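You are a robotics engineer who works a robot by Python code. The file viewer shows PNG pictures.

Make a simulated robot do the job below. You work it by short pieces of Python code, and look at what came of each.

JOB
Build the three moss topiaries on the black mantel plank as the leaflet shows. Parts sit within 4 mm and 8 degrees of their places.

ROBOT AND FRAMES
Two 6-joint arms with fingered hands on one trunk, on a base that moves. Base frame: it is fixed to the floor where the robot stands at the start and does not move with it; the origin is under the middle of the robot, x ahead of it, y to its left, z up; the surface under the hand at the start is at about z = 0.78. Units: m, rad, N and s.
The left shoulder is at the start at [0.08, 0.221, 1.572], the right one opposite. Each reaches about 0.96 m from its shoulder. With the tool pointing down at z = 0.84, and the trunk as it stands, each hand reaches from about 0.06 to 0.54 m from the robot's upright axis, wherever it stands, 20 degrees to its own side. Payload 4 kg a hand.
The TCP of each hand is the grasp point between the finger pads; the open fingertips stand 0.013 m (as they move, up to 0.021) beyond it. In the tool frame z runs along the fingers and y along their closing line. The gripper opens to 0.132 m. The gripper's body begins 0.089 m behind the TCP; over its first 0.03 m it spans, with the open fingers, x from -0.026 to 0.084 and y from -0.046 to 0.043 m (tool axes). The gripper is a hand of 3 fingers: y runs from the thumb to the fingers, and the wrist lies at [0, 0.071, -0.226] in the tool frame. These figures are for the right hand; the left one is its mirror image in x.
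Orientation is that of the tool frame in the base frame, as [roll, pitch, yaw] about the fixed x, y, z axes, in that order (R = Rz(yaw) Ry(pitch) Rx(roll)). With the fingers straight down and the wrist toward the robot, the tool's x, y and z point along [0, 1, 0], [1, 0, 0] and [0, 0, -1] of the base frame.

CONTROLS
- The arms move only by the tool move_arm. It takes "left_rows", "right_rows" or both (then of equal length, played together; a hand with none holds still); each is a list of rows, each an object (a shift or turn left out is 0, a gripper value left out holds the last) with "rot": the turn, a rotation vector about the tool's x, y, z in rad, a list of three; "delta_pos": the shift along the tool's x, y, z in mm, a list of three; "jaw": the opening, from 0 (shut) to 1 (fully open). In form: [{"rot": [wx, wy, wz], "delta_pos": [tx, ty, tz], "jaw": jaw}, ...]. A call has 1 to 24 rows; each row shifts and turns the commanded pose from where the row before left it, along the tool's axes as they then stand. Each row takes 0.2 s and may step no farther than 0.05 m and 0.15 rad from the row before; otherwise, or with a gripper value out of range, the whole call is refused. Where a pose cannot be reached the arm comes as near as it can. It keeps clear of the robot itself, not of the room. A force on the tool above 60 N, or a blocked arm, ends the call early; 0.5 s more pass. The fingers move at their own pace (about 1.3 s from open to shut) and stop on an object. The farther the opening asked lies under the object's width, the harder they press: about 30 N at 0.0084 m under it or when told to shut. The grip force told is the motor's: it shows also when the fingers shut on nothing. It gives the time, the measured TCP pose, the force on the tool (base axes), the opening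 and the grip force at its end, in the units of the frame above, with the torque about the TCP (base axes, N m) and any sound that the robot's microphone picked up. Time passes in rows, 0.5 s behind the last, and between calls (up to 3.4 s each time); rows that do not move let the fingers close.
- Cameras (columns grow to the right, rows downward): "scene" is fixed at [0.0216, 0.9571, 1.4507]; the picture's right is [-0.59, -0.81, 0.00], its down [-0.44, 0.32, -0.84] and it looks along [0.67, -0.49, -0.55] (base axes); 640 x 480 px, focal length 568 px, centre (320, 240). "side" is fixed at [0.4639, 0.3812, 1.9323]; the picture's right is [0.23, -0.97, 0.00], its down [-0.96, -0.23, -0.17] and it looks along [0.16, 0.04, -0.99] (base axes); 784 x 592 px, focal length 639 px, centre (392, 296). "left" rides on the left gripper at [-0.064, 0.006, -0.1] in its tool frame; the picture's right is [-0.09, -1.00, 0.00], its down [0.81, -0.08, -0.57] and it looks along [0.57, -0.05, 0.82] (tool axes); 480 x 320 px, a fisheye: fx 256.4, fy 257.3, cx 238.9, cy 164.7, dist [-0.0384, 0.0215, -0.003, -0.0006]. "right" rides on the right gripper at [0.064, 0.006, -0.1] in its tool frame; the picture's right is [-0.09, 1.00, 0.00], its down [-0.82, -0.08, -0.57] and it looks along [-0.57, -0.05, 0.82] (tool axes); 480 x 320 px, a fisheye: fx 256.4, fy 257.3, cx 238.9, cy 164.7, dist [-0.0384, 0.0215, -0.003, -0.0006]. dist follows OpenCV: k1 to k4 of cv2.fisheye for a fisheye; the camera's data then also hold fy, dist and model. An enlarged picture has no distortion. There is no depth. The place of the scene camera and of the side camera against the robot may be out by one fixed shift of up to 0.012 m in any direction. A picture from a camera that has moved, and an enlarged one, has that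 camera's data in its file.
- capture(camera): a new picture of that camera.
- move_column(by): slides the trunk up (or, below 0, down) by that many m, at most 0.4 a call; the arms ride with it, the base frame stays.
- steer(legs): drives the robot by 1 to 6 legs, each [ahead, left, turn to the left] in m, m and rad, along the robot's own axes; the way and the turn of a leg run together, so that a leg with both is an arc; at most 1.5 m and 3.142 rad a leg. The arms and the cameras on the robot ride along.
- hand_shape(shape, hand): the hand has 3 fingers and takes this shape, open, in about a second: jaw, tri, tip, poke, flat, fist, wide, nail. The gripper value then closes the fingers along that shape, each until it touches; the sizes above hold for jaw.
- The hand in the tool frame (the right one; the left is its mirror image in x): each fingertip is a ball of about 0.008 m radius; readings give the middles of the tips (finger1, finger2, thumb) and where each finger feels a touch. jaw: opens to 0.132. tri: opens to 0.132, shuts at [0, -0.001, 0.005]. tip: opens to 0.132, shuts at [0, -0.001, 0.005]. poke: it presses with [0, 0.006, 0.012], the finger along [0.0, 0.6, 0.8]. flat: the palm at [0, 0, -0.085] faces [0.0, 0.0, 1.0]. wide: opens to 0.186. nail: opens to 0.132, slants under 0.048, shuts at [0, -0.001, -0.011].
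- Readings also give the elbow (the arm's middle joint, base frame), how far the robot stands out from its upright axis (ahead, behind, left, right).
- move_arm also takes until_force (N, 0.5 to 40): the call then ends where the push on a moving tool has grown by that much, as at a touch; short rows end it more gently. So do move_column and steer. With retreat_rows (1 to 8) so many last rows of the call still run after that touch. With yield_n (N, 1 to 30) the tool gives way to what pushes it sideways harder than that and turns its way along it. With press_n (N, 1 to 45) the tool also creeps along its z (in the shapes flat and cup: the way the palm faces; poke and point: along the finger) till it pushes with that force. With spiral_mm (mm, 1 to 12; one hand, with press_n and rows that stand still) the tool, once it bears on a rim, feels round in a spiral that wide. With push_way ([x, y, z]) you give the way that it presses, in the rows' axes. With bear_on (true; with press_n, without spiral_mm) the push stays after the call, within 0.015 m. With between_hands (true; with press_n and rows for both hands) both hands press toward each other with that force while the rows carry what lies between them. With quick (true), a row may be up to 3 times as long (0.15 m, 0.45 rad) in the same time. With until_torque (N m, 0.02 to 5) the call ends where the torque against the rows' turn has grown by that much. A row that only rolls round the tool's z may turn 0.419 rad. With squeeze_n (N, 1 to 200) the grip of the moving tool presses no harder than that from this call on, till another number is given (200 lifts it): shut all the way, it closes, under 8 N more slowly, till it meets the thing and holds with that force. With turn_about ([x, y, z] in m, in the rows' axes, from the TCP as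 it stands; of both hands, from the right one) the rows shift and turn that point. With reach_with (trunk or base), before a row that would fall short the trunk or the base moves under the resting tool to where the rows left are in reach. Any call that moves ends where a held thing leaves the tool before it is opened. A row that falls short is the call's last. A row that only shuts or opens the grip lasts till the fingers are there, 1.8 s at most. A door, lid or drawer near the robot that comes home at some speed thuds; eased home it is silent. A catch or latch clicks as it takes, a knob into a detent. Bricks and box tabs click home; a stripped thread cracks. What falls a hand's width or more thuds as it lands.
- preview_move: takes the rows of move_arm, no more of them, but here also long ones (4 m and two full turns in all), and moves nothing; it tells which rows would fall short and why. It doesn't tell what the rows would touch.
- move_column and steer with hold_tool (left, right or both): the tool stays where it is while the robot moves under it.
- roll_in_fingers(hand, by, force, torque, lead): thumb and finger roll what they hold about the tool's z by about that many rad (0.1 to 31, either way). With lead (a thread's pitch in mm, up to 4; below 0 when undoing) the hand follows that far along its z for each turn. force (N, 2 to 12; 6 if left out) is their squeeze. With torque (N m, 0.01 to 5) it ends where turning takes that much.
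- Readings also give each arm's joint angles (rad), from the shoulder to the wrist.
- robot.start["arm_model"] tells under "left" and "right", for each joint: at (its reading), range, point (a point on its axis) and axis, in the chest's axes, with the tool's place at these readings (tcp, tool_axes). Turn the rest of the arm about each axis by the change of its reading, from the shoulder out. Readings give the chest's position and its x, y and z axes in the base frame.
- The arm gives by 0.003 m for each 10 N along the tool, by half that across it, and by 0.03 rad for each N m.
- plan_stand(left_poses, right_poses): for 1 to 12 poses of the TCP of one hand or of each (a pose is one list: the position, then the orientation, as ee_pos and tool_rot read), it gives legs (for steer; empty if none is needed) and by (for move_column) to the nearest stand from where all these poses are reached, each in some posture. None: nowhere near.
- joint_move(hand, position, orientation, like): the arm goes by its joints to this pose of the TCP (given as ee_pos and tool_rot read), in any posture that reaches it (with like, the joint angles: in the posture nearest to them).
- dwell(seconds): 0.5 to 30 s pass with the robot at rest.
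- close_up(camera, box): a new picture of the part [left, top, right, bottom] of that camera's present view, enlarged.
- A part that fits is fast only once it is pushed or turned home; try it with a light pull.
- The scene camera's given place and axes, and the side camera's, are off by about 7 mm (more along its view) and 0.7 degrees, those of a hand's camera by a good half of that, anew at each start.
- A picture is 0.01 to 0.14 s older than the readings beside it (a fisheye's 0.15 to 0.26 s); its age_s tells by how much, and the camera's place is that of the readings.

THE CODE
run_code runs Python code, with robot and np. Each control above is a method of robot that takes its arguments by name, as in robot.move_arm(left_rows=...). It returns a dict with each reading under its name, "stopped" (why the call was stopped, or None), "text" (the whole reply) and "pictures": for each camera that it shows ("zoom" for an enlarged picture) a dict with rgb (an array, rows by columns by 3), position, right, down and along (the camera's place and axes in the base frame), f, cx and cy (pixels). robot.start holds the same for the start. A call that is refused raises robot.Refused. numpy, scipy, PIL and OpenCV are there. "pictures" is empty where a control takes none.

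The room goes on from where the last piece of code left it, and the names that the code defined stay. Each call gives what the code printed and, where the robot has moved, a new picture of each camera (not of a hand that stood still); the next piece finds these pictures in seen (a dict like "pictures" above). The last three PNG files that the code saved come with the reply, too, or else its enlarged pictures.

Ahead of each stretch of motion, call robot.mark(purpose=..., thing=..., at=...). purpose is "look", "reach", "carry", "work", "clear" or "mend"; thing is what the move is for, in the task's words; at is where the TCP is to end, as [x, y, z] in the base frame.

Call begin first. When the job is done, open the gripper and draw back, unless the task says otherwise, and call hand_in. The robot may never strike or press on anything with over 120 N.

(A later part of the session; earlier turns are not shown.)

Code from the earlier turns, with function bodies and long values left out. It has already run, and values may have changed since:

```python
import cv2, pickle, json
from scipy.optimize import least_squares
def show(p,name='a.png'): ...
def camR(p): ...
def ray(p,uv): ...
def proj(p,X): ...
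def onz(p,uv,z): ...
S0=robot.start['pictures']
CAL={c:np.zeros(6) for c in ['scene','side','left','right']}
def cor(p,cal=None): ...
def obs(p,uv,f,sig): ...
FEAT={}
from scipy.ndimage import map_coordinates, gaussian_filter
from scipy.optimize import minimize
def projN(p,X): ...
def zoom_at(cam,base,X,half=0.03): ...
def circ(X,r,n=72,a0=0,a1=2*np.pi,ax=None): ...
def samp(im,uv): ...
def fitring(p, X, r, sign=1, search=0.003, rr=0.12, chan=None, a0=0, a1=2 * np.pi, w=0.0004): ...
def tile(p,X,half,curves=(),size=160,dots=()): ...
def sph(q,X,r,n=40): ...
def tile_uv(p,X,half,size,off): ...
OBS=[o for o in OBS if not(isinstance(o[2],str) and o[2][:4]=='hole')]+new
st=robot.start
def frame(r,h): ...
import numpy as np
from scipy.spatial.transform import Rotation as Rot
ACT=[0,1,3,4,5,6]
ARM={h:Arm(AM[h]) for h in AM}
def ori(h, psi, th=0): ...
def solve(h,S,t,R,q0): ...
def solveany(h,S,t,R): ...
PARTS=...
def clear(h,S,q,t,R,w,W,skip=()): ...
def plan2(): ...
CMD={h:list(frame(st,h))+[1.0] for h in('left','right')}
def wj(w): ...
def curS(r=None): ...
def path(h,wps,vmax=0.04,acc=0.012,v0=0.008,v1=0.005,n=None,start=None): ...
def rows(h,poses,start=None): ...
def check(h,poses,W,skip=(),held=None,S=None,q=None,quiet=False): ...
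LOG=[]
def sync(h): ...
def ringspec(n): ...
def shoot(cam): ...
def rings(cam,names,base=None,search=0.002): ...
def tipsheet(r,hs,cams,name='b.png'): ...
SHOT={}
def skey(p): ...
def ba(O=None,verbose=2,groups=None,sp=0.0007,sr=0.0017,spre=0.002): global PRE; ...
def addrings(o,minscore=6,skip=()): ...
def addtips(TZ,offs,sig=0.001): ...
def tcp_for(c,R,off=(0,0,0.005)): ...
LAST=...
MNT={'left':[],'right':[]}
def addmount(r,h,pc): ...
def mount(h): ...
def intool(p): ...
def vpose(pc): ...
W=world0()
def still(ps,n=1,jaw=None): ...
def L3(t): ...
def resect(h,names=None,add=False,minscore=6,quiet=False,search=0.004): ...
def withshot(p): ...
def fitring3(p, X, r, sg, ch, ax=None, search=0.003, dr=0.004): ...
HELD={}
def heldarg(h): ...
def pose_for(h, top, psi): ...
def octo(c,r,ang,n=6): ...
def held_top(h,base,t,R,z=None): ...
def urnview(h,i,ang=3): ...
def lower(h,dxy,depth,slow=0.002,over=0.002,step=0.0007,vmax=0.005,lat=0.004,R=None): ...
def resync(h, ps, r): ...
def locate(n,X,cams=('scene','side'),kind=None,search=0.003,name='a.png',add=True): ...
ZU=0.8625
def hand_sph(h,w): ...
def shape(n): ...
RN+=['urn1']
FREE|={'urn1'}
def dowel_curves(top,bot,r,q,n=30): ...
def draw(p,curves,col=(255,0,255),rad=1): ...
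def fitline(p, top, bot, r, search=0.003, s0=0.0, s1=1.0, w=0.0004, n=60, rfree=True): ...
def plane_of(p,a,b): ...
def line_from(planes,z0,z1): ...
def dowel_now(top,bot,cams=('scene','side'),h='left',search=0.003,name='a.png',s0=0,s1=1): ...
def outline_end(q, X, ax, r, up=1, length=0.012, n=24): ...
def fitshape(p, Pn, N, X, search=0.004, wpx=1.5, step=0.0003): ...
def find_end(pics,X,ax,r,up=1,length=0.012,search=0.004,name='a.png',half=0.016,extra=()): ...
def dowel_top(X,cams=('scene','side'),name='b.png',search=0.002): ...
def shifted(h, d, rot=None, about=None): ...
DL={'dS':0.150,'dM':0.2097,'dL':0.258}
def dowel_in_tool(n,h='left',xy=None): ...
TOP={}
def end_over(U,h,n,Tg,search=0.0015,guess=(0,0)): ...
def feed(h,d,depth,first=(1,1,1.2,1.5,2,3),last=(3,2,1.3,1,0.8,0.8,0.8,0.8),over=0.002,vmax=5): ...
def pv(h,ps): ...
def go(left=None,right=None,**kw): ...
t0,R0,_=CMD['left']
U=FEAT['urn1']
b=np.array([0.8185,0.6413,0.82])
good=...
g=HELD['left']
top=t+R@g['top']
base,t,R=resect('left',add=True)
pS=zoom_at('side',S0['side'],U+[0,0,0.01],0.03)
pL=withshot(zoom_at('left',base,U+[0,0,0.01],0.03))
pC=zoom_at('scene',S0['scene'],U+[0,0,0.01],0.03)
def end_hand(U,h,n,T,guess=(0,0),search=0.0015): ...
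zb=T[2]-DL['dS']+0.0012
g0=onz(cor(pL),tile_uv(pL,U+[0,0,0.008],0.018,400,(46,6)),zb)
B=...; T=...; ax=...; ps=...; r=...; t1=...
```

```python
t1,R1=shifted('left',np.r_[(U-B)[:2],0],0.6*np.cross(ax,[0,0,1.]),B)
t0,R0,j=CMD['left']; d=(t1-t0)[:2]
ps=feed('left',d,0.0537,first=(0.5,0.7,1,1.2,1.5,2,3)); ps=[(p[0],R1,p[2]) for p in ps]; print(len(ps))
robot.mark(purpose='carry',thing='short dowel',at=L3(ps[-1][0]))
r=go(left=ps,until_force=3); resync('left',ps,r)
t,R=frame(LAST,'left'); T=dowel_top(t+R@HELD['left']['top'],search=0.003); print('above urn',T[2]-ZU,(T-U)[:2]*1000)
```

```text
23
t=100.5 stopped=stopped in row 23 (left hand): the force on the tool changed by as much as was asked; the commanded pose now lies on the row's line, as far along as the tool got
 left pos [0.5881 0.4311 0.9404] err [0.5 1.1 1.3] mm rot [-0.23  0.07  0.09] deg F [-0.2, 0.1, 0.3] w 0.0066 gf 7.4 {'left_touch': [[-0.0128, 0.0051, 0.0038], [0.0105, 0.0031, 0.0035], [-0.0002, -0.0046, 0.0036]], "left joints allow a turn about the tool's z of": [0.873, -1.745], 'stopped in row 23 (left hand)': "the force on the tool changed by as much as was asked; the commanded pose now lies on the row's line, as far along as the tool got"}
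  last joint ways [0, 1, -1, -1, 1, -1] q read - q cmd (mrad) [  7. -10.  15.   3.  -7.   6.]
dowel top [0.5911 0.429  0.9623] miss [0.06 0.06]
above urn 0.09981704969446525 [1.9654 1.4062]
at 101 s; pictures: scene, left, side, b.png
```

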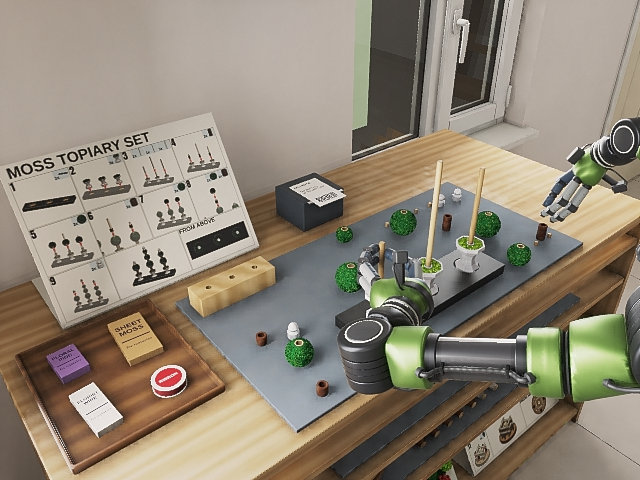

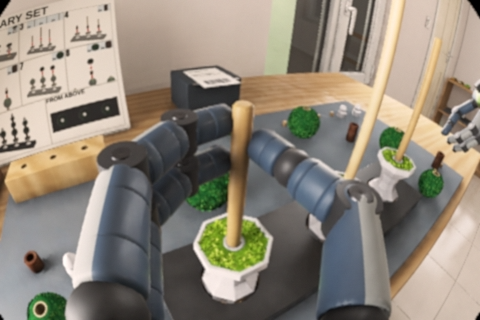

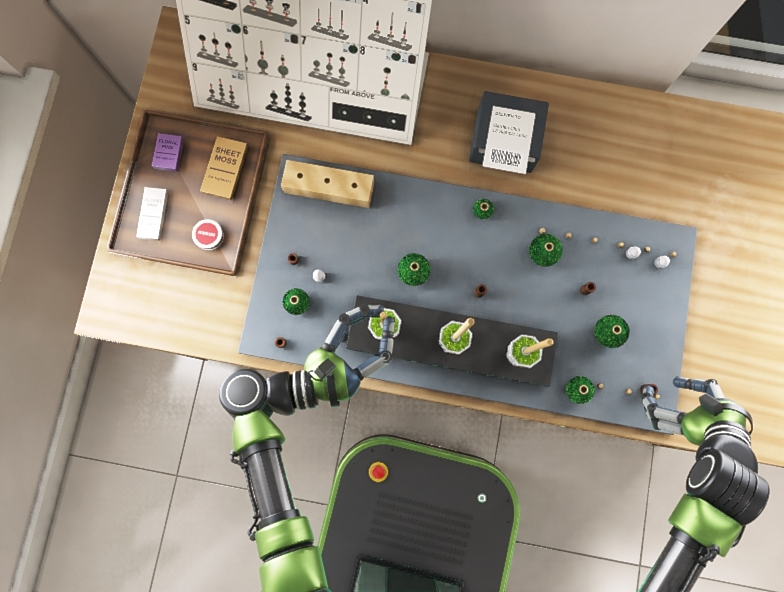

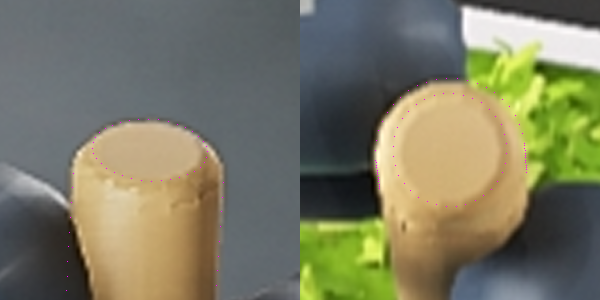

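```python
W['dS']=np.r_[U[:2],T[2]-DL['dS']]
DN={1:'dS',2:'dL',3:'dM'}; AX={1:FEAT['urn1'][:2],2:FEAT['urn2'][:2],3:FEAT['urn3'][:2]}
def elbow_gap(h,S,q):
    c,A=S; Pj=ARM[h].fk(q)[2]; e=Pj[3]; return np.hypot(e[0]+0.07,e[1])
def row_survey(n,h,kind,th,gh,w,ho=None,zs=None,Wd=None,psis=range(60,201,5),S=None):
    Wd=Wd or W; S=S or curS(); s=''; q0=None
    for psi in psis:
        R=ori(h,psi,th); cl=(9,''); ok=1; b=Wd[n] if kind=='pick' else np.r_[AX[ho],zs]
        top=0.06 if kind=='pick' else Wd[DN[ho]][2]+DL[DN[ho]]+0.012-zs; q=None
        for dz in(0,top/2,top):
            t=b+[0,0,gh+dz]-R@[0,0,0.005]
            if q is None: q,m=solveany(h,S,t,R)
            else: q,e=solve(h,S,t,R,q); m=min(m,ARM[h].margin(q)) if e<1e-3 else -9
            if q is None or m<0.03: ok=0;break
            cl=min(cl,clear(h,S,q,t,R,w if dz==0 or kind=='pick' else w-0.014,Wd,skip=(n,'mat','table') if kind=='pick' else (n,)))
        if not ok and m>-9: j=min(ACT,key=lambda i:min(q[i]-ARM[h].rg[i,0],ARM[h].rg[i,1]-q[i]))
        s+=('   .' if m==-9 else '  J%d'%(j+1)) if not ok else '%4d'%min(99,cl[0]*1000)
    print('%-5s %s %-4s %3d%s'%(n,h[0],kind+str(ho or ''),th,s))
def head(psis=range(60,201,5)): print(' '*16+''.join('%4d'%p for p in psis))
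head()
for h in('left','right'):
    for th in(0,29,-29): row_survey('slvL1',h,'pick',th,0.024,0.032)
for h in('left','right'):
    row_survey('slvL1',h,'put',0,0.026,0.032,1,ZU); row_survey('slvL1',h,'put',29,0.022,0.032,1,ZU)
    row_survey('slvL1',h,'put',29,0.022,0.032,2,ZU)
row_survey('slvL2','right','pick',29,0.022,0.032); row_survey('slvL3','right','pick',29,0.022,0.032); row_survey('slvL3','right','put',29,0.022,0.032,3,ZU)
for h in('left','right'):
    for th in(0,29): row_survey('bigA',h,'pick',th,0.027,0.074)
```

```text
60  65  70  75  80  85  90  95 100 105 110 115 120 125 130 135 140 145 150 155 160 165 170 175 180 185 190 195 200
slvL1 l pick   0   1   2   4   7   6   4   3   2   1   0   0  -5  -9 -14 -19 -23 -28 -32 -37  J7  J7  J7 -47 -45 -42 -38 -33 -29 -24
slvL1 l pick  29   .   .   .   .   .   .   .   .   .  22  20  19  17  16  15  14  13  12  12  11  11  J7  J7  J7  -3 -11 -20 -28 -33
slvL1 l pick -29  -9 -12 -15 -20 -24 -31 -37 -39 -41 -34 -29 -36 -40 -39 -32 -23  J7  J7  J7  J7 -45 -56 -52 -41 -45 -49 -44 -33 -30
slvL1 r pick   0   .   .  J6  J6  J6 -26 -27 -34 -40 -45 -48 -47 -43 -38 -40 -44 -46 -44 -40 -35 -38 -42 -46 -48 -47 -44 -39 -34 -29
slvL1 r pick  29  J6  J6 -15 -20 -24 -31 -37 -43 -48 -46 -38 -28 -19 -13  -9 -20 -22 -34 -45 -51 -45 -56 -52 -47 -46 -37  J7  J7  J7
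slvL1 r pick -29   .   .   .   .   .   .   .   .   .   .   .   .   .   .   .   .   .   .   .   .   .   . -19 -18 -16 -14 -12 -13 -23
slvL1 l put1   0  J6  J6  J6  J6  J6  J6  J6  J6   3   4   4   4   4   3   3   3   3   4   3   3   4  J7  J7  J7  J7   4   3   4   4
slvL1 l put1  29  J6  J6  J6  J6  J6  J6  J6  J6  J6  J6  J6  J6  J6   4   3   3   4   4   3   3   4  J7  J7  J7  J7  J7  J7  J7   4
slvL1 l put2  29  J6  J6  J6  J6  J6  J6  J6  J6  J6  J6  J6  J6  J6   4  J7  J7  J7  J7  J7  J7  J7  J7  J7  J7 -21 -14  -4   4   4
slvL1 r put1   0  J6  J6  J6  J6  J6  J6  J6  J6  J6  J6  J6  J6  J6  J6  J6   3   3   4   3   3   4   4   3   4   3   4   3   4   4
slvL1 r put1  29  J6  J6  J6  J6  J6  J6  J6  J6  J6  J6   3   4   3   3   4   3   3   3   4   4   4   4   4  -2 -12 -21 -15 -19 -26
slvL1 r put2  29  J6  J6  J6  J6  J6  J6  J6  J6  J6  J6  J6  J6   3   3   4   3   3   3   4   4   4   4   4  -3 -13 -19 -14 -10  J7
slvL2 r pick  29 -41 -39 -35 -40 -37 -32 -38 -38 -33 -25 -15  -5   4  14  25  26  22  18  14  10   7   4  J7  J7  J7  J7   0   1   4
slvL3 r pick  29   1   1   0  -1  -1  -2  -1  -1   0   1   3   5   8   8   8   8   8   8  J7  J7  J7  J7   6   4   3   2   0   0  -1
slvL3 r put3  29  J6  J6  J6  J6  J6  J6  J6  J6  J6   3   3   3   3   3   4   3   3   4   4   4   4   4   4   4   3  J7  J7  J7  J7
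bigA  l pick   0  27  30  34  37  41  45  42  38  34  30  27  23  20  17  15  12  10   9   7   6   6   5  J7  J7  J7   6   1  -1  -5
bigA  l pick  29   .   .   .   .   .   .   .   .   .  33  29  26  23  20  18  16  14  12  11  10   9   9   8  J7  J7  J7  J7   3   3
bigA  r pick   0   .   .   .   .   .   .   .   .   .   .   .   .   .   .   .   .   .   9   7   5   2   0  -3  -8 -12 -17 -22 -26 -30
bigA  r pick  29   .   .   .   .   .   .   . -21 -20 -16 -11 -10  -9  -6  -5  -8 -21 -33 -44 -48 -46 -50 -43 -44 -40 -31 -19  -7  J7
at 101 s; pictures: none, as the robot has not moved
```

```python
t0,R0,_=CMD['left']
Rg=ori('left',120,29); GH=0.022
tg=tcp_for(FEAT['slvL1']-[0,0,0.0354-GH],Rg,(0,0.002,0.0047)); th_=tg+[0,0,0.035]
ps=[(t0,R0,wj(0.032))]
ps+=path('left',[(t0+[0,0,0.055],None,None,0.025),(np.r_[0.68,0.41,1.0],ori('left',92,-40),None,0.05),(np.r_[0.70,0.32,0.92],ori('left',116,18),wj(0.034),0.04),(th_+[0,0,0.015],Rg,None,0.015),(th_,Rg)],start=ps[-1],vmax=0.042,v1=0.003)
q=check('left',ps,W); q=check('left',ps[4:],W); print(max(np.linalg.norm(x['rot']) for x in rows('left',ps)),pv('left',ps))
check('left',path('left',[(tg,Rg)],start=ps[-1]),W,('slvL1',),q=q)
```

```text
left n=22 ikerr 0.0000 margin 0.25(J6@2) dq 0.24 clear 10mm dS@0  q [-0.13  0.49  0.    0.94  0.85 -1.38  2.27]
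left n=18 ikerr 0.0000 margin 0.43(J4@4) dq 0.24 clear 14mm slvL1@17  q [-0.13  0.49  0.    0.94  0.85 -1.38  2.27]
0.13945086302513637 True
left n=3 ikerr 0.0000 margin 0.65(J6@0) dq 0.08 clear 8mm mat@2  q [-0.13  0.54  0.    0.75  0.87 -1.29  2.16]
at 101 s; pictures: scene, side
```

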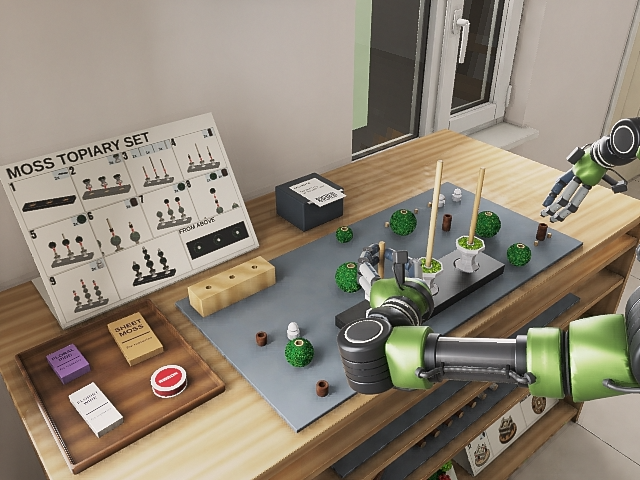

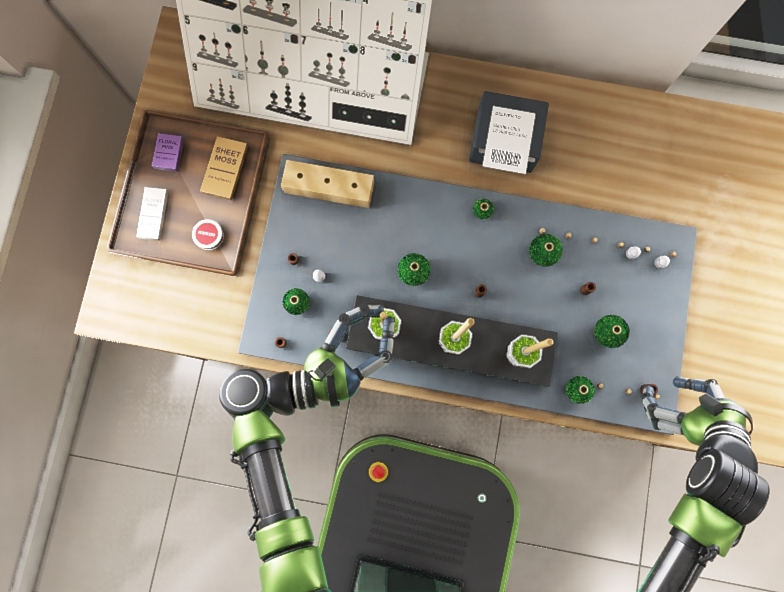

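```python
def prof(h,poses,Wd=None,skip=(),held=None,q=None):
    Wd=Wd or W; S=curS(); q=np.array(LAST[h+'_joint angles']) if q is None else q; out=[]; last=None; cs=[]
    for t,R,j in poses:
        q,e=solve(h,S,t,R,q); c,k=clear(h,S,q,t,R,j*0.132 if held is None else max(j*0.132,2*shape(held[0])[1]-0.004),Wd,tuple(skip)+((held[0],) if held else ()))
        cs.append(c); out.append('%d%s'%(c*1000,'' if k==last else ':'+k)); last=k
    print(' '.join(out)); return np.array(cs)
cs=prof('left',ps)
if cs[3:-2].min()>0.015:
    robot.mark(purpose='reach',thing='long sleeve',at=L3(th_))
    r=go(left=ps)
    TOP[1]=dowel_top(T,name=None,search=0.003); locate('urn1b',U,kind='urn',name=None,add=False)
```

```text
9:dS 9 13 23 28 34 39 46 48:dL 51 44 38 38 43 48 57 69 71 57:urnB 40:slvL1 21 13
t=107.1 stopped=None
 left pos [0.698  0.2798 0.8474] err [ 1.8  2.3 -1.7] mm rot [0.07 0.03 0.01] deg F [0.2, 0.0, 0.5] w 0.0328 gf 0.1 {"left joints allow a turn about the tool's z of": [0.698, -0.524]}
  last joint ways [-1, 1, -1, 1, 1, -1] q read - q cmd (mrad) [  2. -17.  32.  -2.  -7.   8.]
dowel top [0.591  0.4265 0.961 ] miss [0.71 0.71]
  scene [0.5887 0.4282 0.8624] dia 15.4 score 6.5
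  side [0.5932 0.4232 0.8624] dia 13.7 score 0.7
at 107 s; pictures: scene, left, side, 562_zoom.png, 563_zoom.png, 564_zoom.png
```

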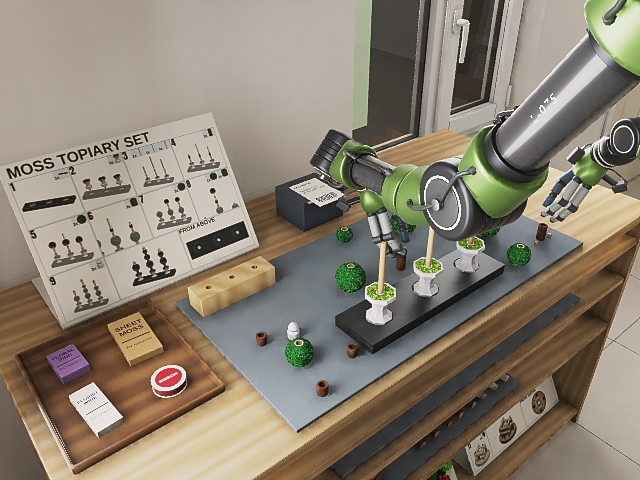

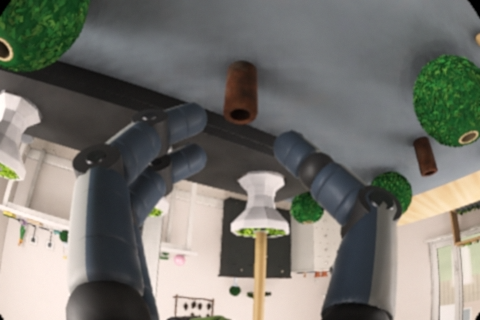

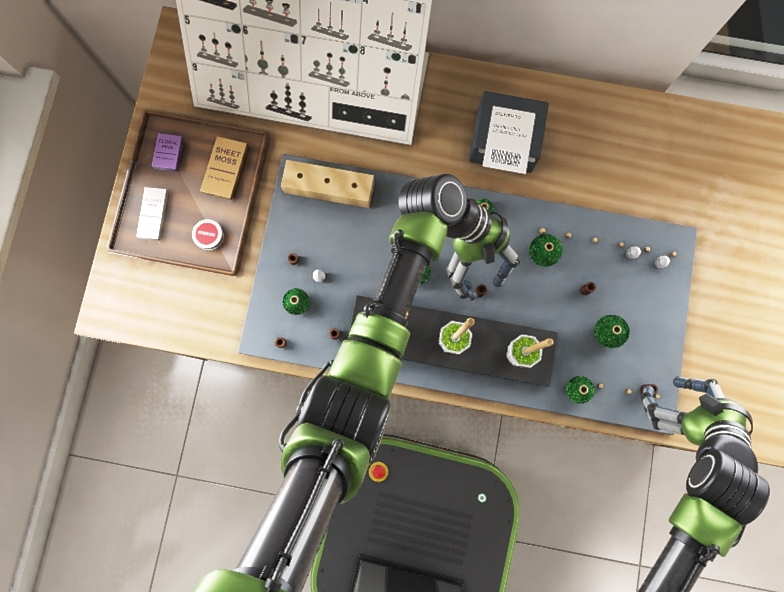

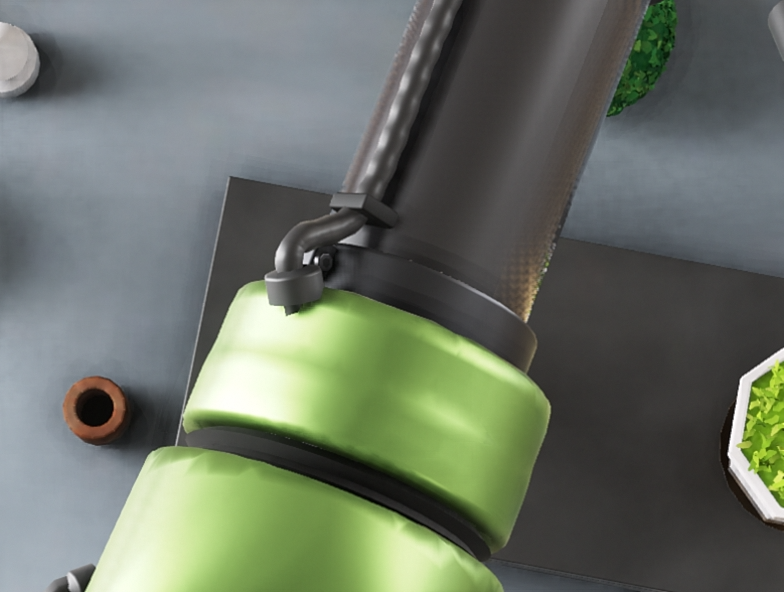

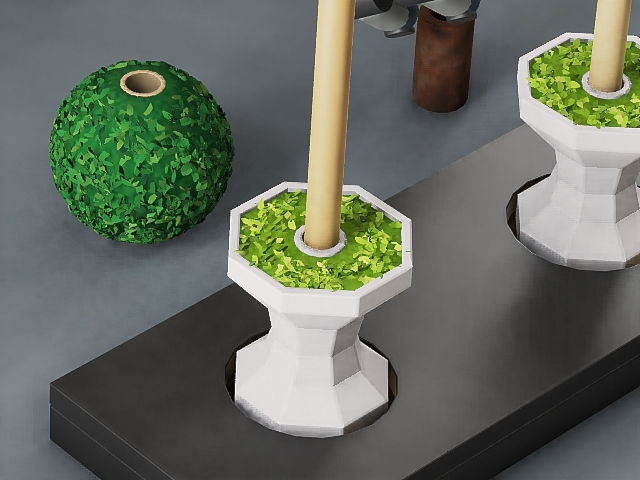

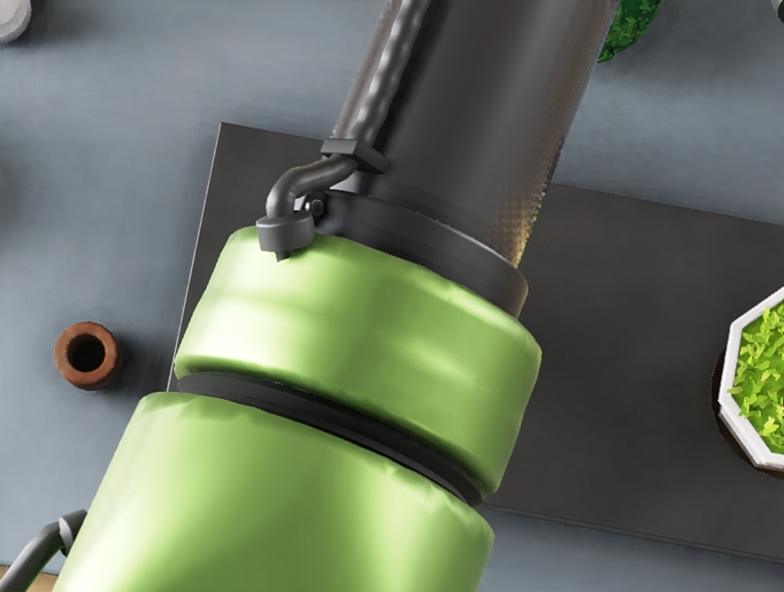

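```python
own=[i for i,o in enumerate(OBS) if not isinstance(o[2],str) and o[0]['cam'] in('left','right')]; print(len(own),[OBS[i][0]['cam'][0] for i in own])
def nom(h,F):
    s=-1 if h=='left' else 1; yf=(F[0][1]+F[1][1])/2
    return [np.array([s*0.012,yf,0.005]),np.array([-s*0.012,yf,0.005]),np.array([0,F[2][1],0.004])]
e1=[l for l in LOG if abs(l['clock']-49.7)<0.1][0]
seq=(nom('left',st['left_fingertips'])+nom('right',st['right_fingertips']))*2+nom('left',[[-0.0125,0.044,0.0054],[0.0118,0.0436,0.0048],[0.0003,-0.0443,0.0039]])+nom('right',[[0.0116,0.0424,0.0054],[-0.0116,0.0429,0.0045],[0.0003,-0.0435,0.0043]])+nom('left',e1['left_fingertips'])
assert len(seq)==len(own)
for h in MNT: print(h,len(MNT[h]),mount(h)[0],np.std([m[0] for m in MNT[h]],0))
MFIX={h:mount(h) for h in MNT}
for i,x in zip(own,seq):
    o=OBS[i]; m=intool(o[0]); m['pre']=False; m['tool']=True; OBS[i]=(m,o[1],x,0.0005)
# earlier zooms that carried their own resection are left out
bad=[o for o in OBS if isinstance(o[2],str) and o[2] not in FEAT]; print(len(bad))
F0={k:v.copy() for k,v in FEAT.items()}
ba(verbose=3,sp=0.0011)
for n in ['slvL1','slvL2','slvL3','bigA','bigC','slvB','urn1','urn2','urn3']: print(n,FEAT[n],np.round((FEAT[n]-F0[n])*1000,1))
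```

```text
21 ['l', 'l', 'l', 'r', 'r', 'r', 'l', 'l', 'l', 'r', 'r', 'r', 'l', 'l', 'l', 'r', 'r', 'r', 'l', 'l', 'l']
left 20 [-0.0638  0.0056 -0.099 ] [0.0013 0.0009 0.0007]
right 6 [ 0.0638  0.0058 -0.1007] [0.0008 0.0012 0.0006]
0
scene [ -7.4 -10.4  -3.7] [ 0.57 -0.26  0.31] sd [1.1 0.9 1.2] [0.05 0.05 0.04]
side [-3.3 -1.5  6.6] [-0.11 -0.06 -0.33] sd [1.6 1.9 1.1] [0.1  0.08 0.05]
left [-0.5  2.  -5. ] [-0.41 -0.14  0.19] sd [0.2 0.2 0.3] [0.06 0.06 0.05]
right [ 2.9 -3.9  1.1] [ 0.11 -0.   -0.17] sd [0.2 0.2 0.3] [0.06 0.06 0.06]
pre [-0.3572 -0.4281 -0.0797] cost 55.62574791779463
left [0.501 0.481 1.06 ] [ 1.6 -1.2 -0.6] [0.   0.01 0.01]
left [0.504 0.354 1.096] [ 0.5 -0.6  0.4] [ 0.02  0.02 -0.01]
left [0.519 0.242 1.092] [-0.6 -0.3 -0.2] [ 0.   -0.04 -0.  ]
left [0.634 0.357 0.963] [ 0.4  0.2 -0.5] [-0.01  0.03  0.  ]
left [0.635 0.357 0.98 ] [-0.3  0.2  0.3] [-0.01 -0.02 -0.01]
left [0.653 0.439 0.961] [-0.3 -0.6  0.1] [ 0.04  0.01 -0.  ]
left [0.653 0.44  0.976] [-0.5  1.2 -0.4] [-0.03 -0.04  0.05]
left [0.676 0.542 1.008] [ 0.4  1.3 -0.7] [-0.05  0.03  0.03]
left [0.686 0.157 1.13 ] [-0.6  0.4  0.6] [ 0.01  0.03 -0.07]
left [0.823 0.663 0.948] [-0.3  0.1  1.1] [ 0.05 -0.02  0.07]
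left [0.825 0.399 1.13 ] [-1.2  0.7  1.3] [-0.06 -0.02 -0.11]
left [0.862 0.518 1.005] [ 0.5  0.6 -0.3] [-0.02  0.02  0.01]
left [0.864 0.518 0.949] [-1.2 -0.5 -0.1] [ 0.01 -0.03  0.02]
right [0.554 0.142 0.96 ] [-0.1 -0.3  1. ] [0.04 0.03 0.02]
right [0.556 0.142 0.975] [ 0.4 -2.1  0.3] [ 0.05  0.02 -0.  ]
right [0.573 0.108 1.096] [-0.9  1.1  0.6] [-0.02 -0.06  0.01]
right [0.711 0.35  1.097] [ 1.  -1.2  0.4] [ 0.    0.03 -0.02]
right [0.715 0.23  1.007] [-0.9  0.2 -0. ] [ 0.01 -0.09  0.04]
right [0.715 0.229 0.946] [ 0.3 -0.2  0.2] [-0.03  0.03 -0.02]
slvL1 [0.6941 0.278  0.8233] [ 0.8 -0.  -0.1]
slvL2 [0.7431 0.0931 0.8234] [ 0.4  0.1 -0.1]
slvL3 [ 0.5931 -0.0425  0.8233] [ 0.4  0.5 -0.1]
bigA [0.7024 0.402  0.842 ] [ 1.  -0.2 -0.1]
bigC [0.676  0.0412 0.842 ] [ 0.4  0.3 -0.1]
slvB [0.5227 0.6015 0.8063] [ 1.6 -0.1 -0.1]
urn1 [0.5902 0.4277 0.8622] [ 1.1  0.1 -0.2]
urn2 [0.5964 0.3071 0.862 ] [ 1.   0.1 -0.3]
urn3 [0.6015 0.1881 0.8623] [ 0.7  0.3 -0.2]
at 107 s; pictures: none, as the robot has not moved
```

```python
def mount(h): return MFIX[h]
for n in FREE:
    if n in PARTS and n[0]!='d': W[n]=np.r_[FEAT[n][:2],FEAT[n][2]-shape(n)[2]]
for i,(u,d) in {1:('urnA','dS'),2:('urnB','dL'),3:('urnC','dM')}.items():
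    AX[i]=FEAT['urn%d'%i][:2].copy(); W[u][:2]=AX[i]; W[d][:2]=AX[i]
ZU=0.8622
def resect(h,names=None,add=False,minscore=5.5,quiet=False,search=0.004):
    base=shoot(h); t,R=frame(LAST,h); a,M=mount(h)
    # prior: the mean of the picture's own pose and the one from the tool reading
    x0=np.r_[0.6*camR(base)@(t+R@a-base['position']),0,0,0]
    b=cor(base,{h:CAL[h]+x0}); O=[]
    for n in names or [n for n in RN if n in FREE]:
        X=FEAT[n]; uv=proj(b,X); d=X-b['position']
        if not(6<uv[0]<474 and 6<uv[1]<314) or d@b['along']/np.linalg.norm(d)<0.5 or -d[2]/np.linalg.norm(d)<0.22: continue
        p=zoom_at(h,base,X,0.02); r0,sg,ch=ringspec(n); Xf,rf,s,uv=fitring(cor(p,{h:x0}),X,r0,sg,search=search,rr=0.02,chan=ch)
        if s>=(minscore if n[:3]=='slv' else 7.5) and abs(rf-r0)<0.00035: O.append((n,p,uv))
    def res(x):
        out=[(x-x0)[:3]/0.0006,x[3:]/0.0012]
        for n,p,uv in O:
            o,d=ray(cor(p,{h:CAL[h]+x}),uv); out.append(np.cross(FEAT[n]-o,d)/0.0002)
        return np.concatenate(out)
    s=least_squares(res,x0,x_scale=0.001,loss='soft_l1',f_scale=2); SHOT[skey(base)]=s.x
    if add:
        for n,p,uv in O: obs(p,uv,n,0.00015)
    t,R=vpose(base)
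    if not quiet: print(h,'resect',[o[0] for o in O],'cost %.1f'%s.cost,'tcp',t,'vs read',np.round((t-frame(LAST,h)[0])*1000,1),'vs cmd',np.round((t-CMD[h][0])*1000,1),np.round(np.degrees(Rot.from_matrix(R@CMD[h][1].T).as_rotvec()),2))
    return base,t,R
base,t,R=resect('left')
def tips_true(h,t,R): return [t+R@x for x in nom(h,LAST[h+'_fingertips'])]
def tipview(h,t,R,cams=('scene','side'),name='a.png',half=0.035,size=500,extra=()):
    ts=[]
    for cm in cams:
        X=t+R@[0,0,0.005]
        p=zoom_at(cm,S0[cm],X,half) if cm in('scene','side') else withshot(zoom_at(h,shoot(h),X,half)); q=cor(p)
        t_=tile(p,X,half,[],size); sc_=size/(2*half/((X-q['position'])@q['along'])*q['f'])
        for C in [sph(q,x,0.0083,30) for x in tips_true(h,t,R)]+list(extra):
            for a in (projN(q,C)-proj(q,X))*sc_+size/2-.5: cv2.circle(t_,(int(round(a[0])),int(round(a[1]))),1,(255,0,255),-1)
        ts.append(t_)
    show(np.hstack(ts),name)
tipview('left',t,R,extra=[circ(FEAT['slvL1'],0.0093,30)])
```

```text
left resect ['slvL1', 'bigB'] cost 0.2 tcp [0.6983 0.28   0.8468] vs read [ 0.3  0.2 -0.6] vs cmd [ 2.   2.5 -2.3] [ 0.   -0.04  0.1 ]
at 107 s; pictures: a.png
```

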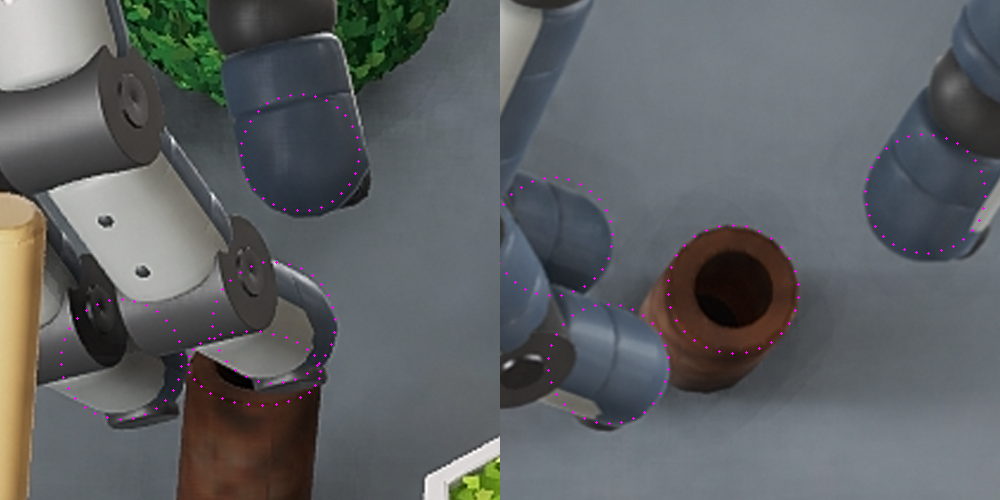

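```python
def aim(h,tg,t_true): return np.asarray(tg)-(t_true-CMD[h][0])
def grasp_tcp(n,R,gh,yo): return tcp_for(W[n]+[0,0,gh],R,(0,yo,0.0047))
def centring(h,n,t,R,gh,yo):
    tg=grasp_tcp(n,R,gh,yo); d=tg-t; ey=R[:,1]; ex=np.cross(ey,[0,0,-1.]); print('to go (across, along closing, up) mm',np.round([d@ex*1000,d@ey*1000,d[2]*1000],1)); return d
tg=grasp_tcp('slvL1',Rg,GH,0.0016); tc=aim('left',tg,0.5*(t+frame(LAST,'left')[0]))
ps=still(path('left',[(tc,Rg)],vmax=0.012,acc=0.004,v0=0.005,v1=0.002),1)
robot.mark(purpose='reach',thing='long sleeve',at=L3(tg))
r=go(left=ps)
base,t,R=resect('left'); d=centring('left','slvL1',t,R,GH,0.0016)
tipview('left',t,R,cams=('scene','side','left'),size=440,extra=[circ(FEAT['slvL1'],0.0093,30)])
```

```text
t=108.6 stopped=None
 left pos [0.696  0.2757 0.8158] err [ 1.   0.3 -0.3] mm rot [0.04 0.08 0.18] deg F [0.3, 0.7, -0.3] w 0.0328 gf 0.1 {"left joints allow a turn about the tool's z of": [0.524, -0.698]}
  last joint ways [-1, 1, -1, 1, 1, -1] q read - q cmd (mrad) [  1. -19.  40.  -4. -11.  15.]
left resect ['slvL1'] cost 0.3 tcp [0.6956 0.2763 0.8162] vs read [-0.4  0.6  0.4] vs cmd [0.6 0.9 0.1] [-0.11  0.    0.15]
to go (across, along closing, up) mm [-1.9  0.6 -2.2]
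at 109 s; pictures: scene, left, side, a.png
```

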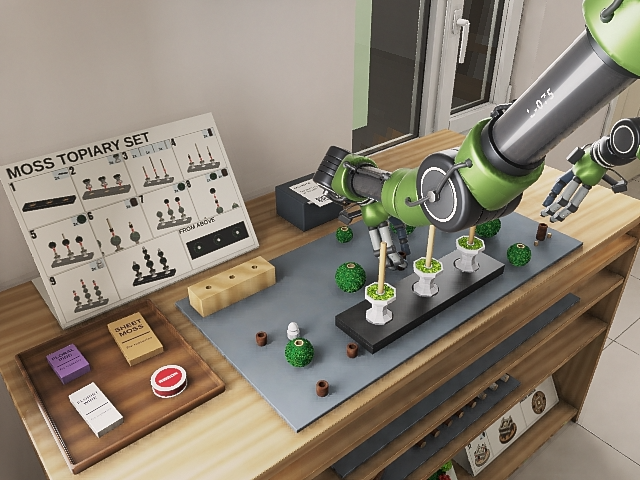

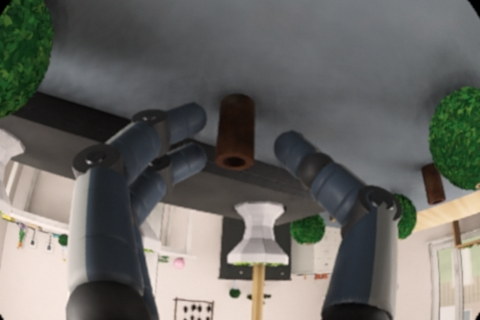

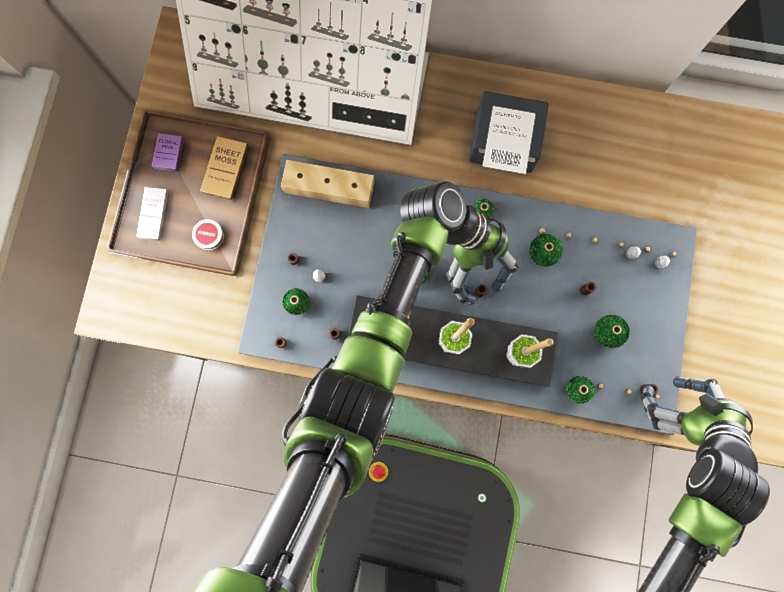

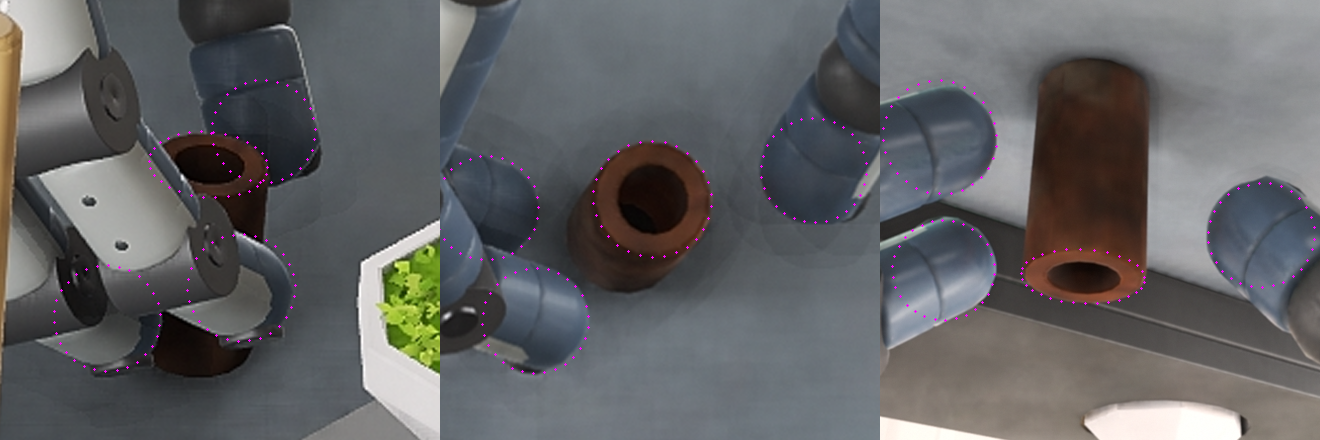

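```python
t0,R0,j=CMD['left']; tc=t0+d*[0.9,0.9,0.8]
ps=[(t0+(tc-t0)*k,R0,j) for k in(0.4,0.8,1)]; ps=still(ps,1,0.0)
robot.mark(purpose='reach',thing='long sleeve',at=L3(tg))
r=go(left=ps,squeeze_n=4); print(r['left_fingertips'])
FREE-={'slvL1'}
base,t,R=resect('left')
X=FEAT['slvL1']; tipview('left',t,R,cams=('scene','side','left'),size=440,extra=[circ(X,0.0093,30),circ(X-[0,0,0.0354],0.0093,30)])
```

```text
t=111.0 stopped=None
 left pos [0.6979 0.2786 0.8148] err [1.7 1.9 0.5] mm rot [0.07 0.03 0.07] deg F [0.2, -0.8, 0.8] w 0.0106 gf 4.3 {'left_mean force': [0.21, 0.24, 0.04], 'left_touch': [[-0.0072, 0.0089, 0.0067], [0.0068, 0.0081, 0.0041], [-0.0004, -0.0081, 0.0041]], 'right_mean force': [-0.08, -0.09, -0.04], "left joints allow a turn about the tool's z of": [0.349, -0.698]}
  last joint ways [0, 1, -1, 0, 1, -1] q read - q cmd (mrad) [  4. -18.  38.  -5. -11.  13.]
[[-0.0118, 0.0141, 0.0047], [0.012, 0.0122, 0.0062], [0.0003, -0.0142, 0.0044]]
left resect [] cost 0.0 tcp [0.6983 0.2784 0.8146] vs read [ 0.4 -0.2 -0.2] vs cmd [2.1 1.6 0.2] [-0.01  0.02  0.19]
at 111 s; pictures: scene, left, side, a.png
```

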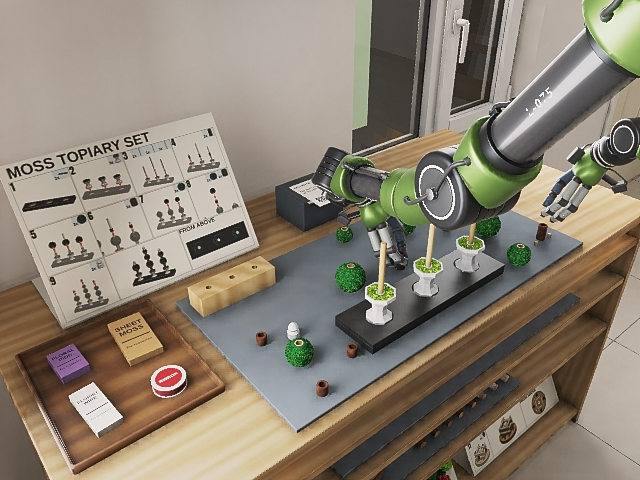

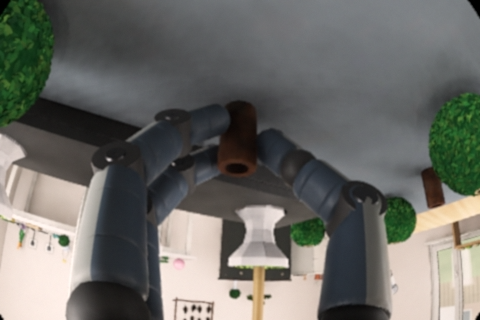

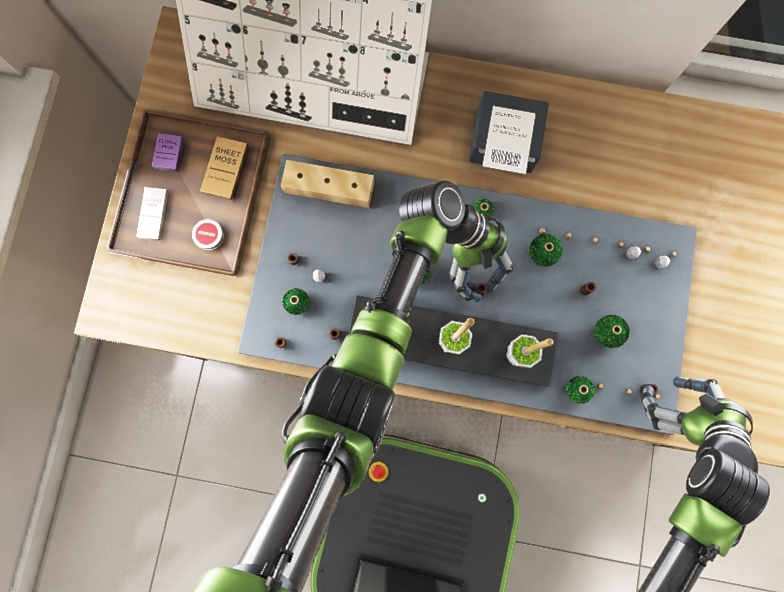

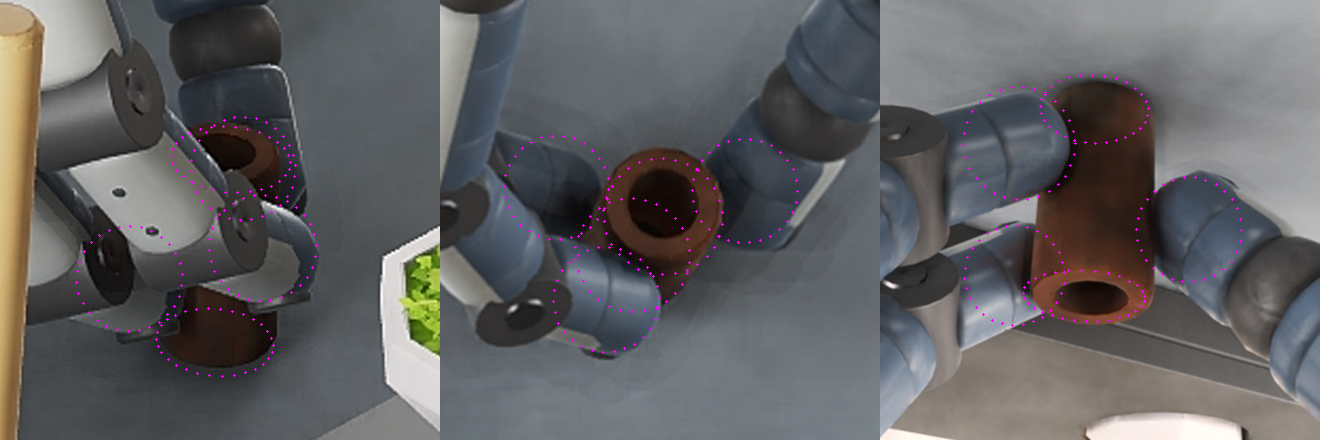

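```python
def axis_of(a,b,ax0=np.array([0,0,1.])):
    v=np.array([a,b,0])+ax0; return v/np.linalg.norm(v)
def basis(q,X,ax):
    v=X-q['position']; e=np.cross(ax,v); e/=np.linalg.norm(e); f=np.cross(ax,e)
    if f@v>0: f=-f       # f points to the camera
    return e,f,np.linalg.norm(np.cross(v,ax))
def sleeve_model(q,T,ax,Hh,ro=0.0093,ri=0.00565):
    e,f,dist=basis(q,T,ax); a0=np.arcsin(ro/dist); out=[]
    def arc(C,r,a1,a2,n): 
        a=np.linspace(a1,a2,n)[:,None]; N=np.cos(a)*e+np.sin(a)*f; return C+r*N,N
    s=np.linspace(0.0015,Hh-0.0015,int(Hh/0.001))[:,None]
    for a in(a0,np.pi-a0):
        N=np.cos(a)*e+np.sin(a)*f; out.append((T-s*ax+ro*N,np.tile(N,(len(s),1)),0))
    above=(q['position']-T)@ax>0
    out.append(arc(T-ax*0.0004,ro-0.0002,np.pi+0.1,2*np.pi-0.1,24)+(0,)); out.append(arc(T-ax*(Hh-0.0004),ro-0.0002,0.25,np.pi-0.25,24)+(0,))
    out.append(arc(T,ri,0,2*np.pi,40)+(1,))
    return out
def chans(p):
    rgb=p['rgb'].astype(float); 
    return [gaussian_filter((rgb[...,0]-rgb[...,2])/(rgb.sum(-1)+30)*300,0.8),gaussian_filter(-60*np.log(rgb[...,0]+12),0.8)]
def edge_score(q,ims,M,w):
    tot=0;n=0
    for Pn,N,k in M:
        uv=projN(q,Pn); tg=np.gradient(uv,axis=0); nn=np.stack([tg[:,1],-tg[:,0]],1); nn/=np.linalg.norm(nn,axis=1)[:,None]+1e-9
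        nn*=np.sign(((projN(q,Pn+N*0.0002)-uv)*nn).sum(1))[:,None]
        wp=max(1.2,w*q['f']/((Pn[0]-q['position'])@q['along'])); g=samp(ims[k],uv-nn*wp)-samp(ims[k],uv+nn*wp)
        tot+=np.sum(np.sign(g)*(np.sqrt(np.abs(g)+4)-2)); n+=len(g)
    return tot/n
def fit_pose(pics,model,T0,ax0=np.array([0,0,1.]),chan=chans,span=(0.002,0.07),name='a.png',half=0.03,off=0.015,tries=40,extra=(),fixax=False):
    Q=[cor(p) for p in pics]; I=[chan(p) for p in pics]; rng=np.random.default_rng(0)
    def pose(v):
        ax=ax0 if fixax else axis_of(v[3]/50,v[4]/50,ax0); return T0-ax0*off+v[:3]/1000+ax*off,ax
    def cost(v,w): 
        T,ax=pose(v); return -sum(edge_score(q,im,model(q,T,ax),w) for q,im in zip(Q,I))
    st_=[np.zeros(5)]+[np.r_[rng.uniform(-1,1,3)*span[0]*1000,rng.uniform(-1,1,2)*span[1]*50] for _ in range(tries*6)]
    st_=sorted(st_,key=lambda v:cost(v,0.001))[:4]; best=[]
    for v in st_:
        for w,sx in((0.0008,0.6),(0.0003,0.25)):
            o=minimize(cost,v,args=(w,),method='Nelder-Mead',options=dict(xatol=0.02,fatol=1e-3,maxfev=350,initial_simplex=v+np.vstack([np.zeros(5),np.eye(5)*sx]))); v=o.x
        best.append((o.fun,tuple(v)))
    v=np.array(min(best)[1]); T,ax=pose(v)
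    print('pose top',T,'tilt deg',np.round(np.degrees(ax[:2]),2),'scores',[round(edge_score(q,im,model(q,T,ax),0.0003),1) for q,im in zip(Q,I)],'alts',[(round(b[0],1),np.round(np.array(b[1])-v,1).tolist()) for b in sorted(best)[1:2]])
    if name:
        ts=[];X=T-ax*off; size=1200//max(3,len(pics))
        for p,q in zip(pics,Q):
            t_=tile(p,X,half,[],size); sc_=size/(2*half/((X-q['position'])@q['along'])*q['f'])
            for C in [m[0][::2] for m in model(q,T,ax)]+[x(q) if callable(x) else x for x in extra]:
                for a in (projN(q,C)-proj(q,X))*sc_+size/2-.5: cv2.circle(t_,(int(round(a[0])),int(round(a[1]))),1,(255,0,255),-1)
            ts.append(t_)
        show(np.hstack(ts),name)
    return T,ax
def views(h,X,cams,half=0.035,base=None):
    return [zoom_at(c_,S0[c_],X,half) if c_ in('scene','side') else withshot(zoom_at(c_,base if c_==h and base is not None else shoot(c_),X,half)) for c_ in cams]
X=FEAT['slvL1']; mL=lambda q,T,ax:sleeve_model(q,T,ax,0.0354)
import time; t_=time.time()
T,ax=fit_pose(views('left',X-[0,0,0.017],('scene','side','left'),base=base),mL,X); print(time.time()-t_)
print('in tool',R.T@(T-t),R.T@ax)
```

```text
pose top [0.696  0.2784 0.8242] tilt deg [2.27 2.07] scores [np.float64(2.0), np.float64(3.6), np.float64(3.4)] alts [(np.float64(-9.0), [-0.0, 0.0, -0.0, 0.0, 0.0])]
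9.583284854888916
in tool [ 0.0064  0.0012 -0.0075] [ 0.4386  0.0112 -0.8986]
at 111 s; pictures: a.png
```

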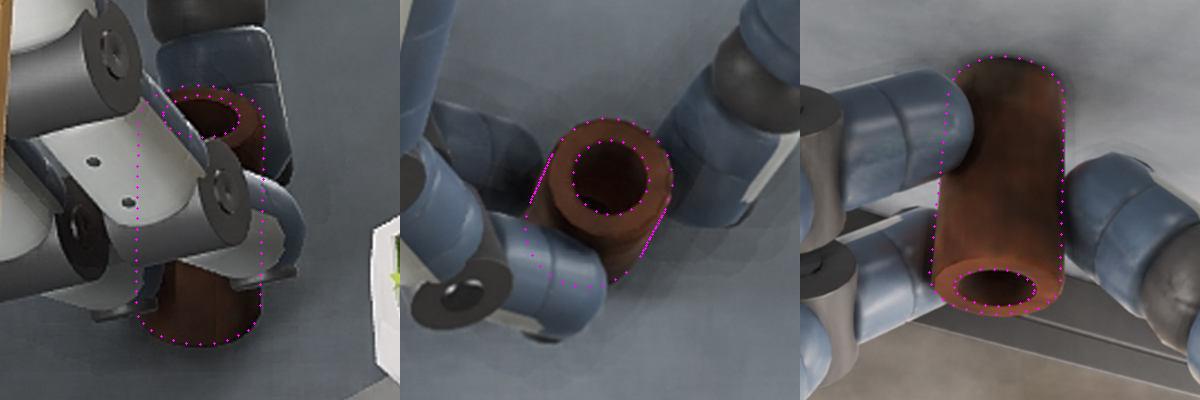

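```python
HELD['left']=dict(n='slvL1',top=R.T@(T-t),ax=R.T@ax,th=29)
TOP[1]=np.r_[AX[1],ZU+0.1]
t0,R0,_=CMD['left']
t1,R1=pose_for('left',TOP[1]+[0,0,0.009+0.0354],132)
ps=path('left',[(t0+[0,0.005,0.06],None,None,0.03),(np.r_[0.665,0.385,1.0],None,None,0.05),(t1+[0,0,0.018],R1,None,0.02),(t1,R1)],vmax=0.04,acc=0.008,v0=0.005,v1=0.002); ps=still(ps,1)
check('left',ps,W,('slvL1','mat','table'),heldarg('left')); cs=prof('left',ps,held=heldarg('left'),skip=('mat','table'))
if cs.min()>0.012:
    robot.mark(purpose='carry',thing='long sleeve',at=L3(t1))
    r=go(left=ps); print(r.get('left_touch'))
    base,t,R=resect('left'); g=HELD['left']; X=t+R@g['top']
    pics=views('left',X-[0,0,0.025],('scene','side','left'),0.045,base)
    show(np.hstack([tile(p,X-[0,0,0.025],0.04,[circ(TOP[1],0.0038,30),circ(X,0.0093,40)],420) for p in pics]),'a.png')
```

```text
left n=14 ikerr 0.0000 margin 0.12(J6@9) dq 0.14 clear 18mm dS@12 held 9mm dS@12 q [ 0.2   0.14  0.    1.91  0.85 -1.86  2.62]
24:plank 33 45:urnB 47 58:dL 61 67:dS 55 41 33 31 24 20 20
t=114.1 stopped=None
 left pos [0.5927 0.4301 0.9969] err [-0.   1.6 -0.2] mm rot [-0.15 -0.06  0.18] deg F [0.1, 0.1, 0.3] w 0.0102 gf 3.9 {'left_touch': [[-0.0072, 0.0087, 0.0072], [0.007, 0.0078, 0.0031], [0.0002, -0.0081, 0.0038]], "left joints allow a turn about the tool's z of": [0.349, -0.349]}
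  last joint ways [1, -1, -1, -1, 1, -1] q read - q cmd (mrad) [ 8. -9. 14.  5. -6. -2.]
[[-0.0072, 0.0087, 0.0072], [0.007, 0.0078, 0.0031], [0.0002, -0.0081, 0.0038]]
left resect ['bigB', 'urn2', 'urn1'] cost 6.3 tcp [0.5925 0.4312 0.9984] vs read [-0.2  1.1  1.5] vs cmd [-0.3  2.7  1.4] [-0.27 -0.13  0.14]
at 114 s; pictures: scene, left, side, a.png
```

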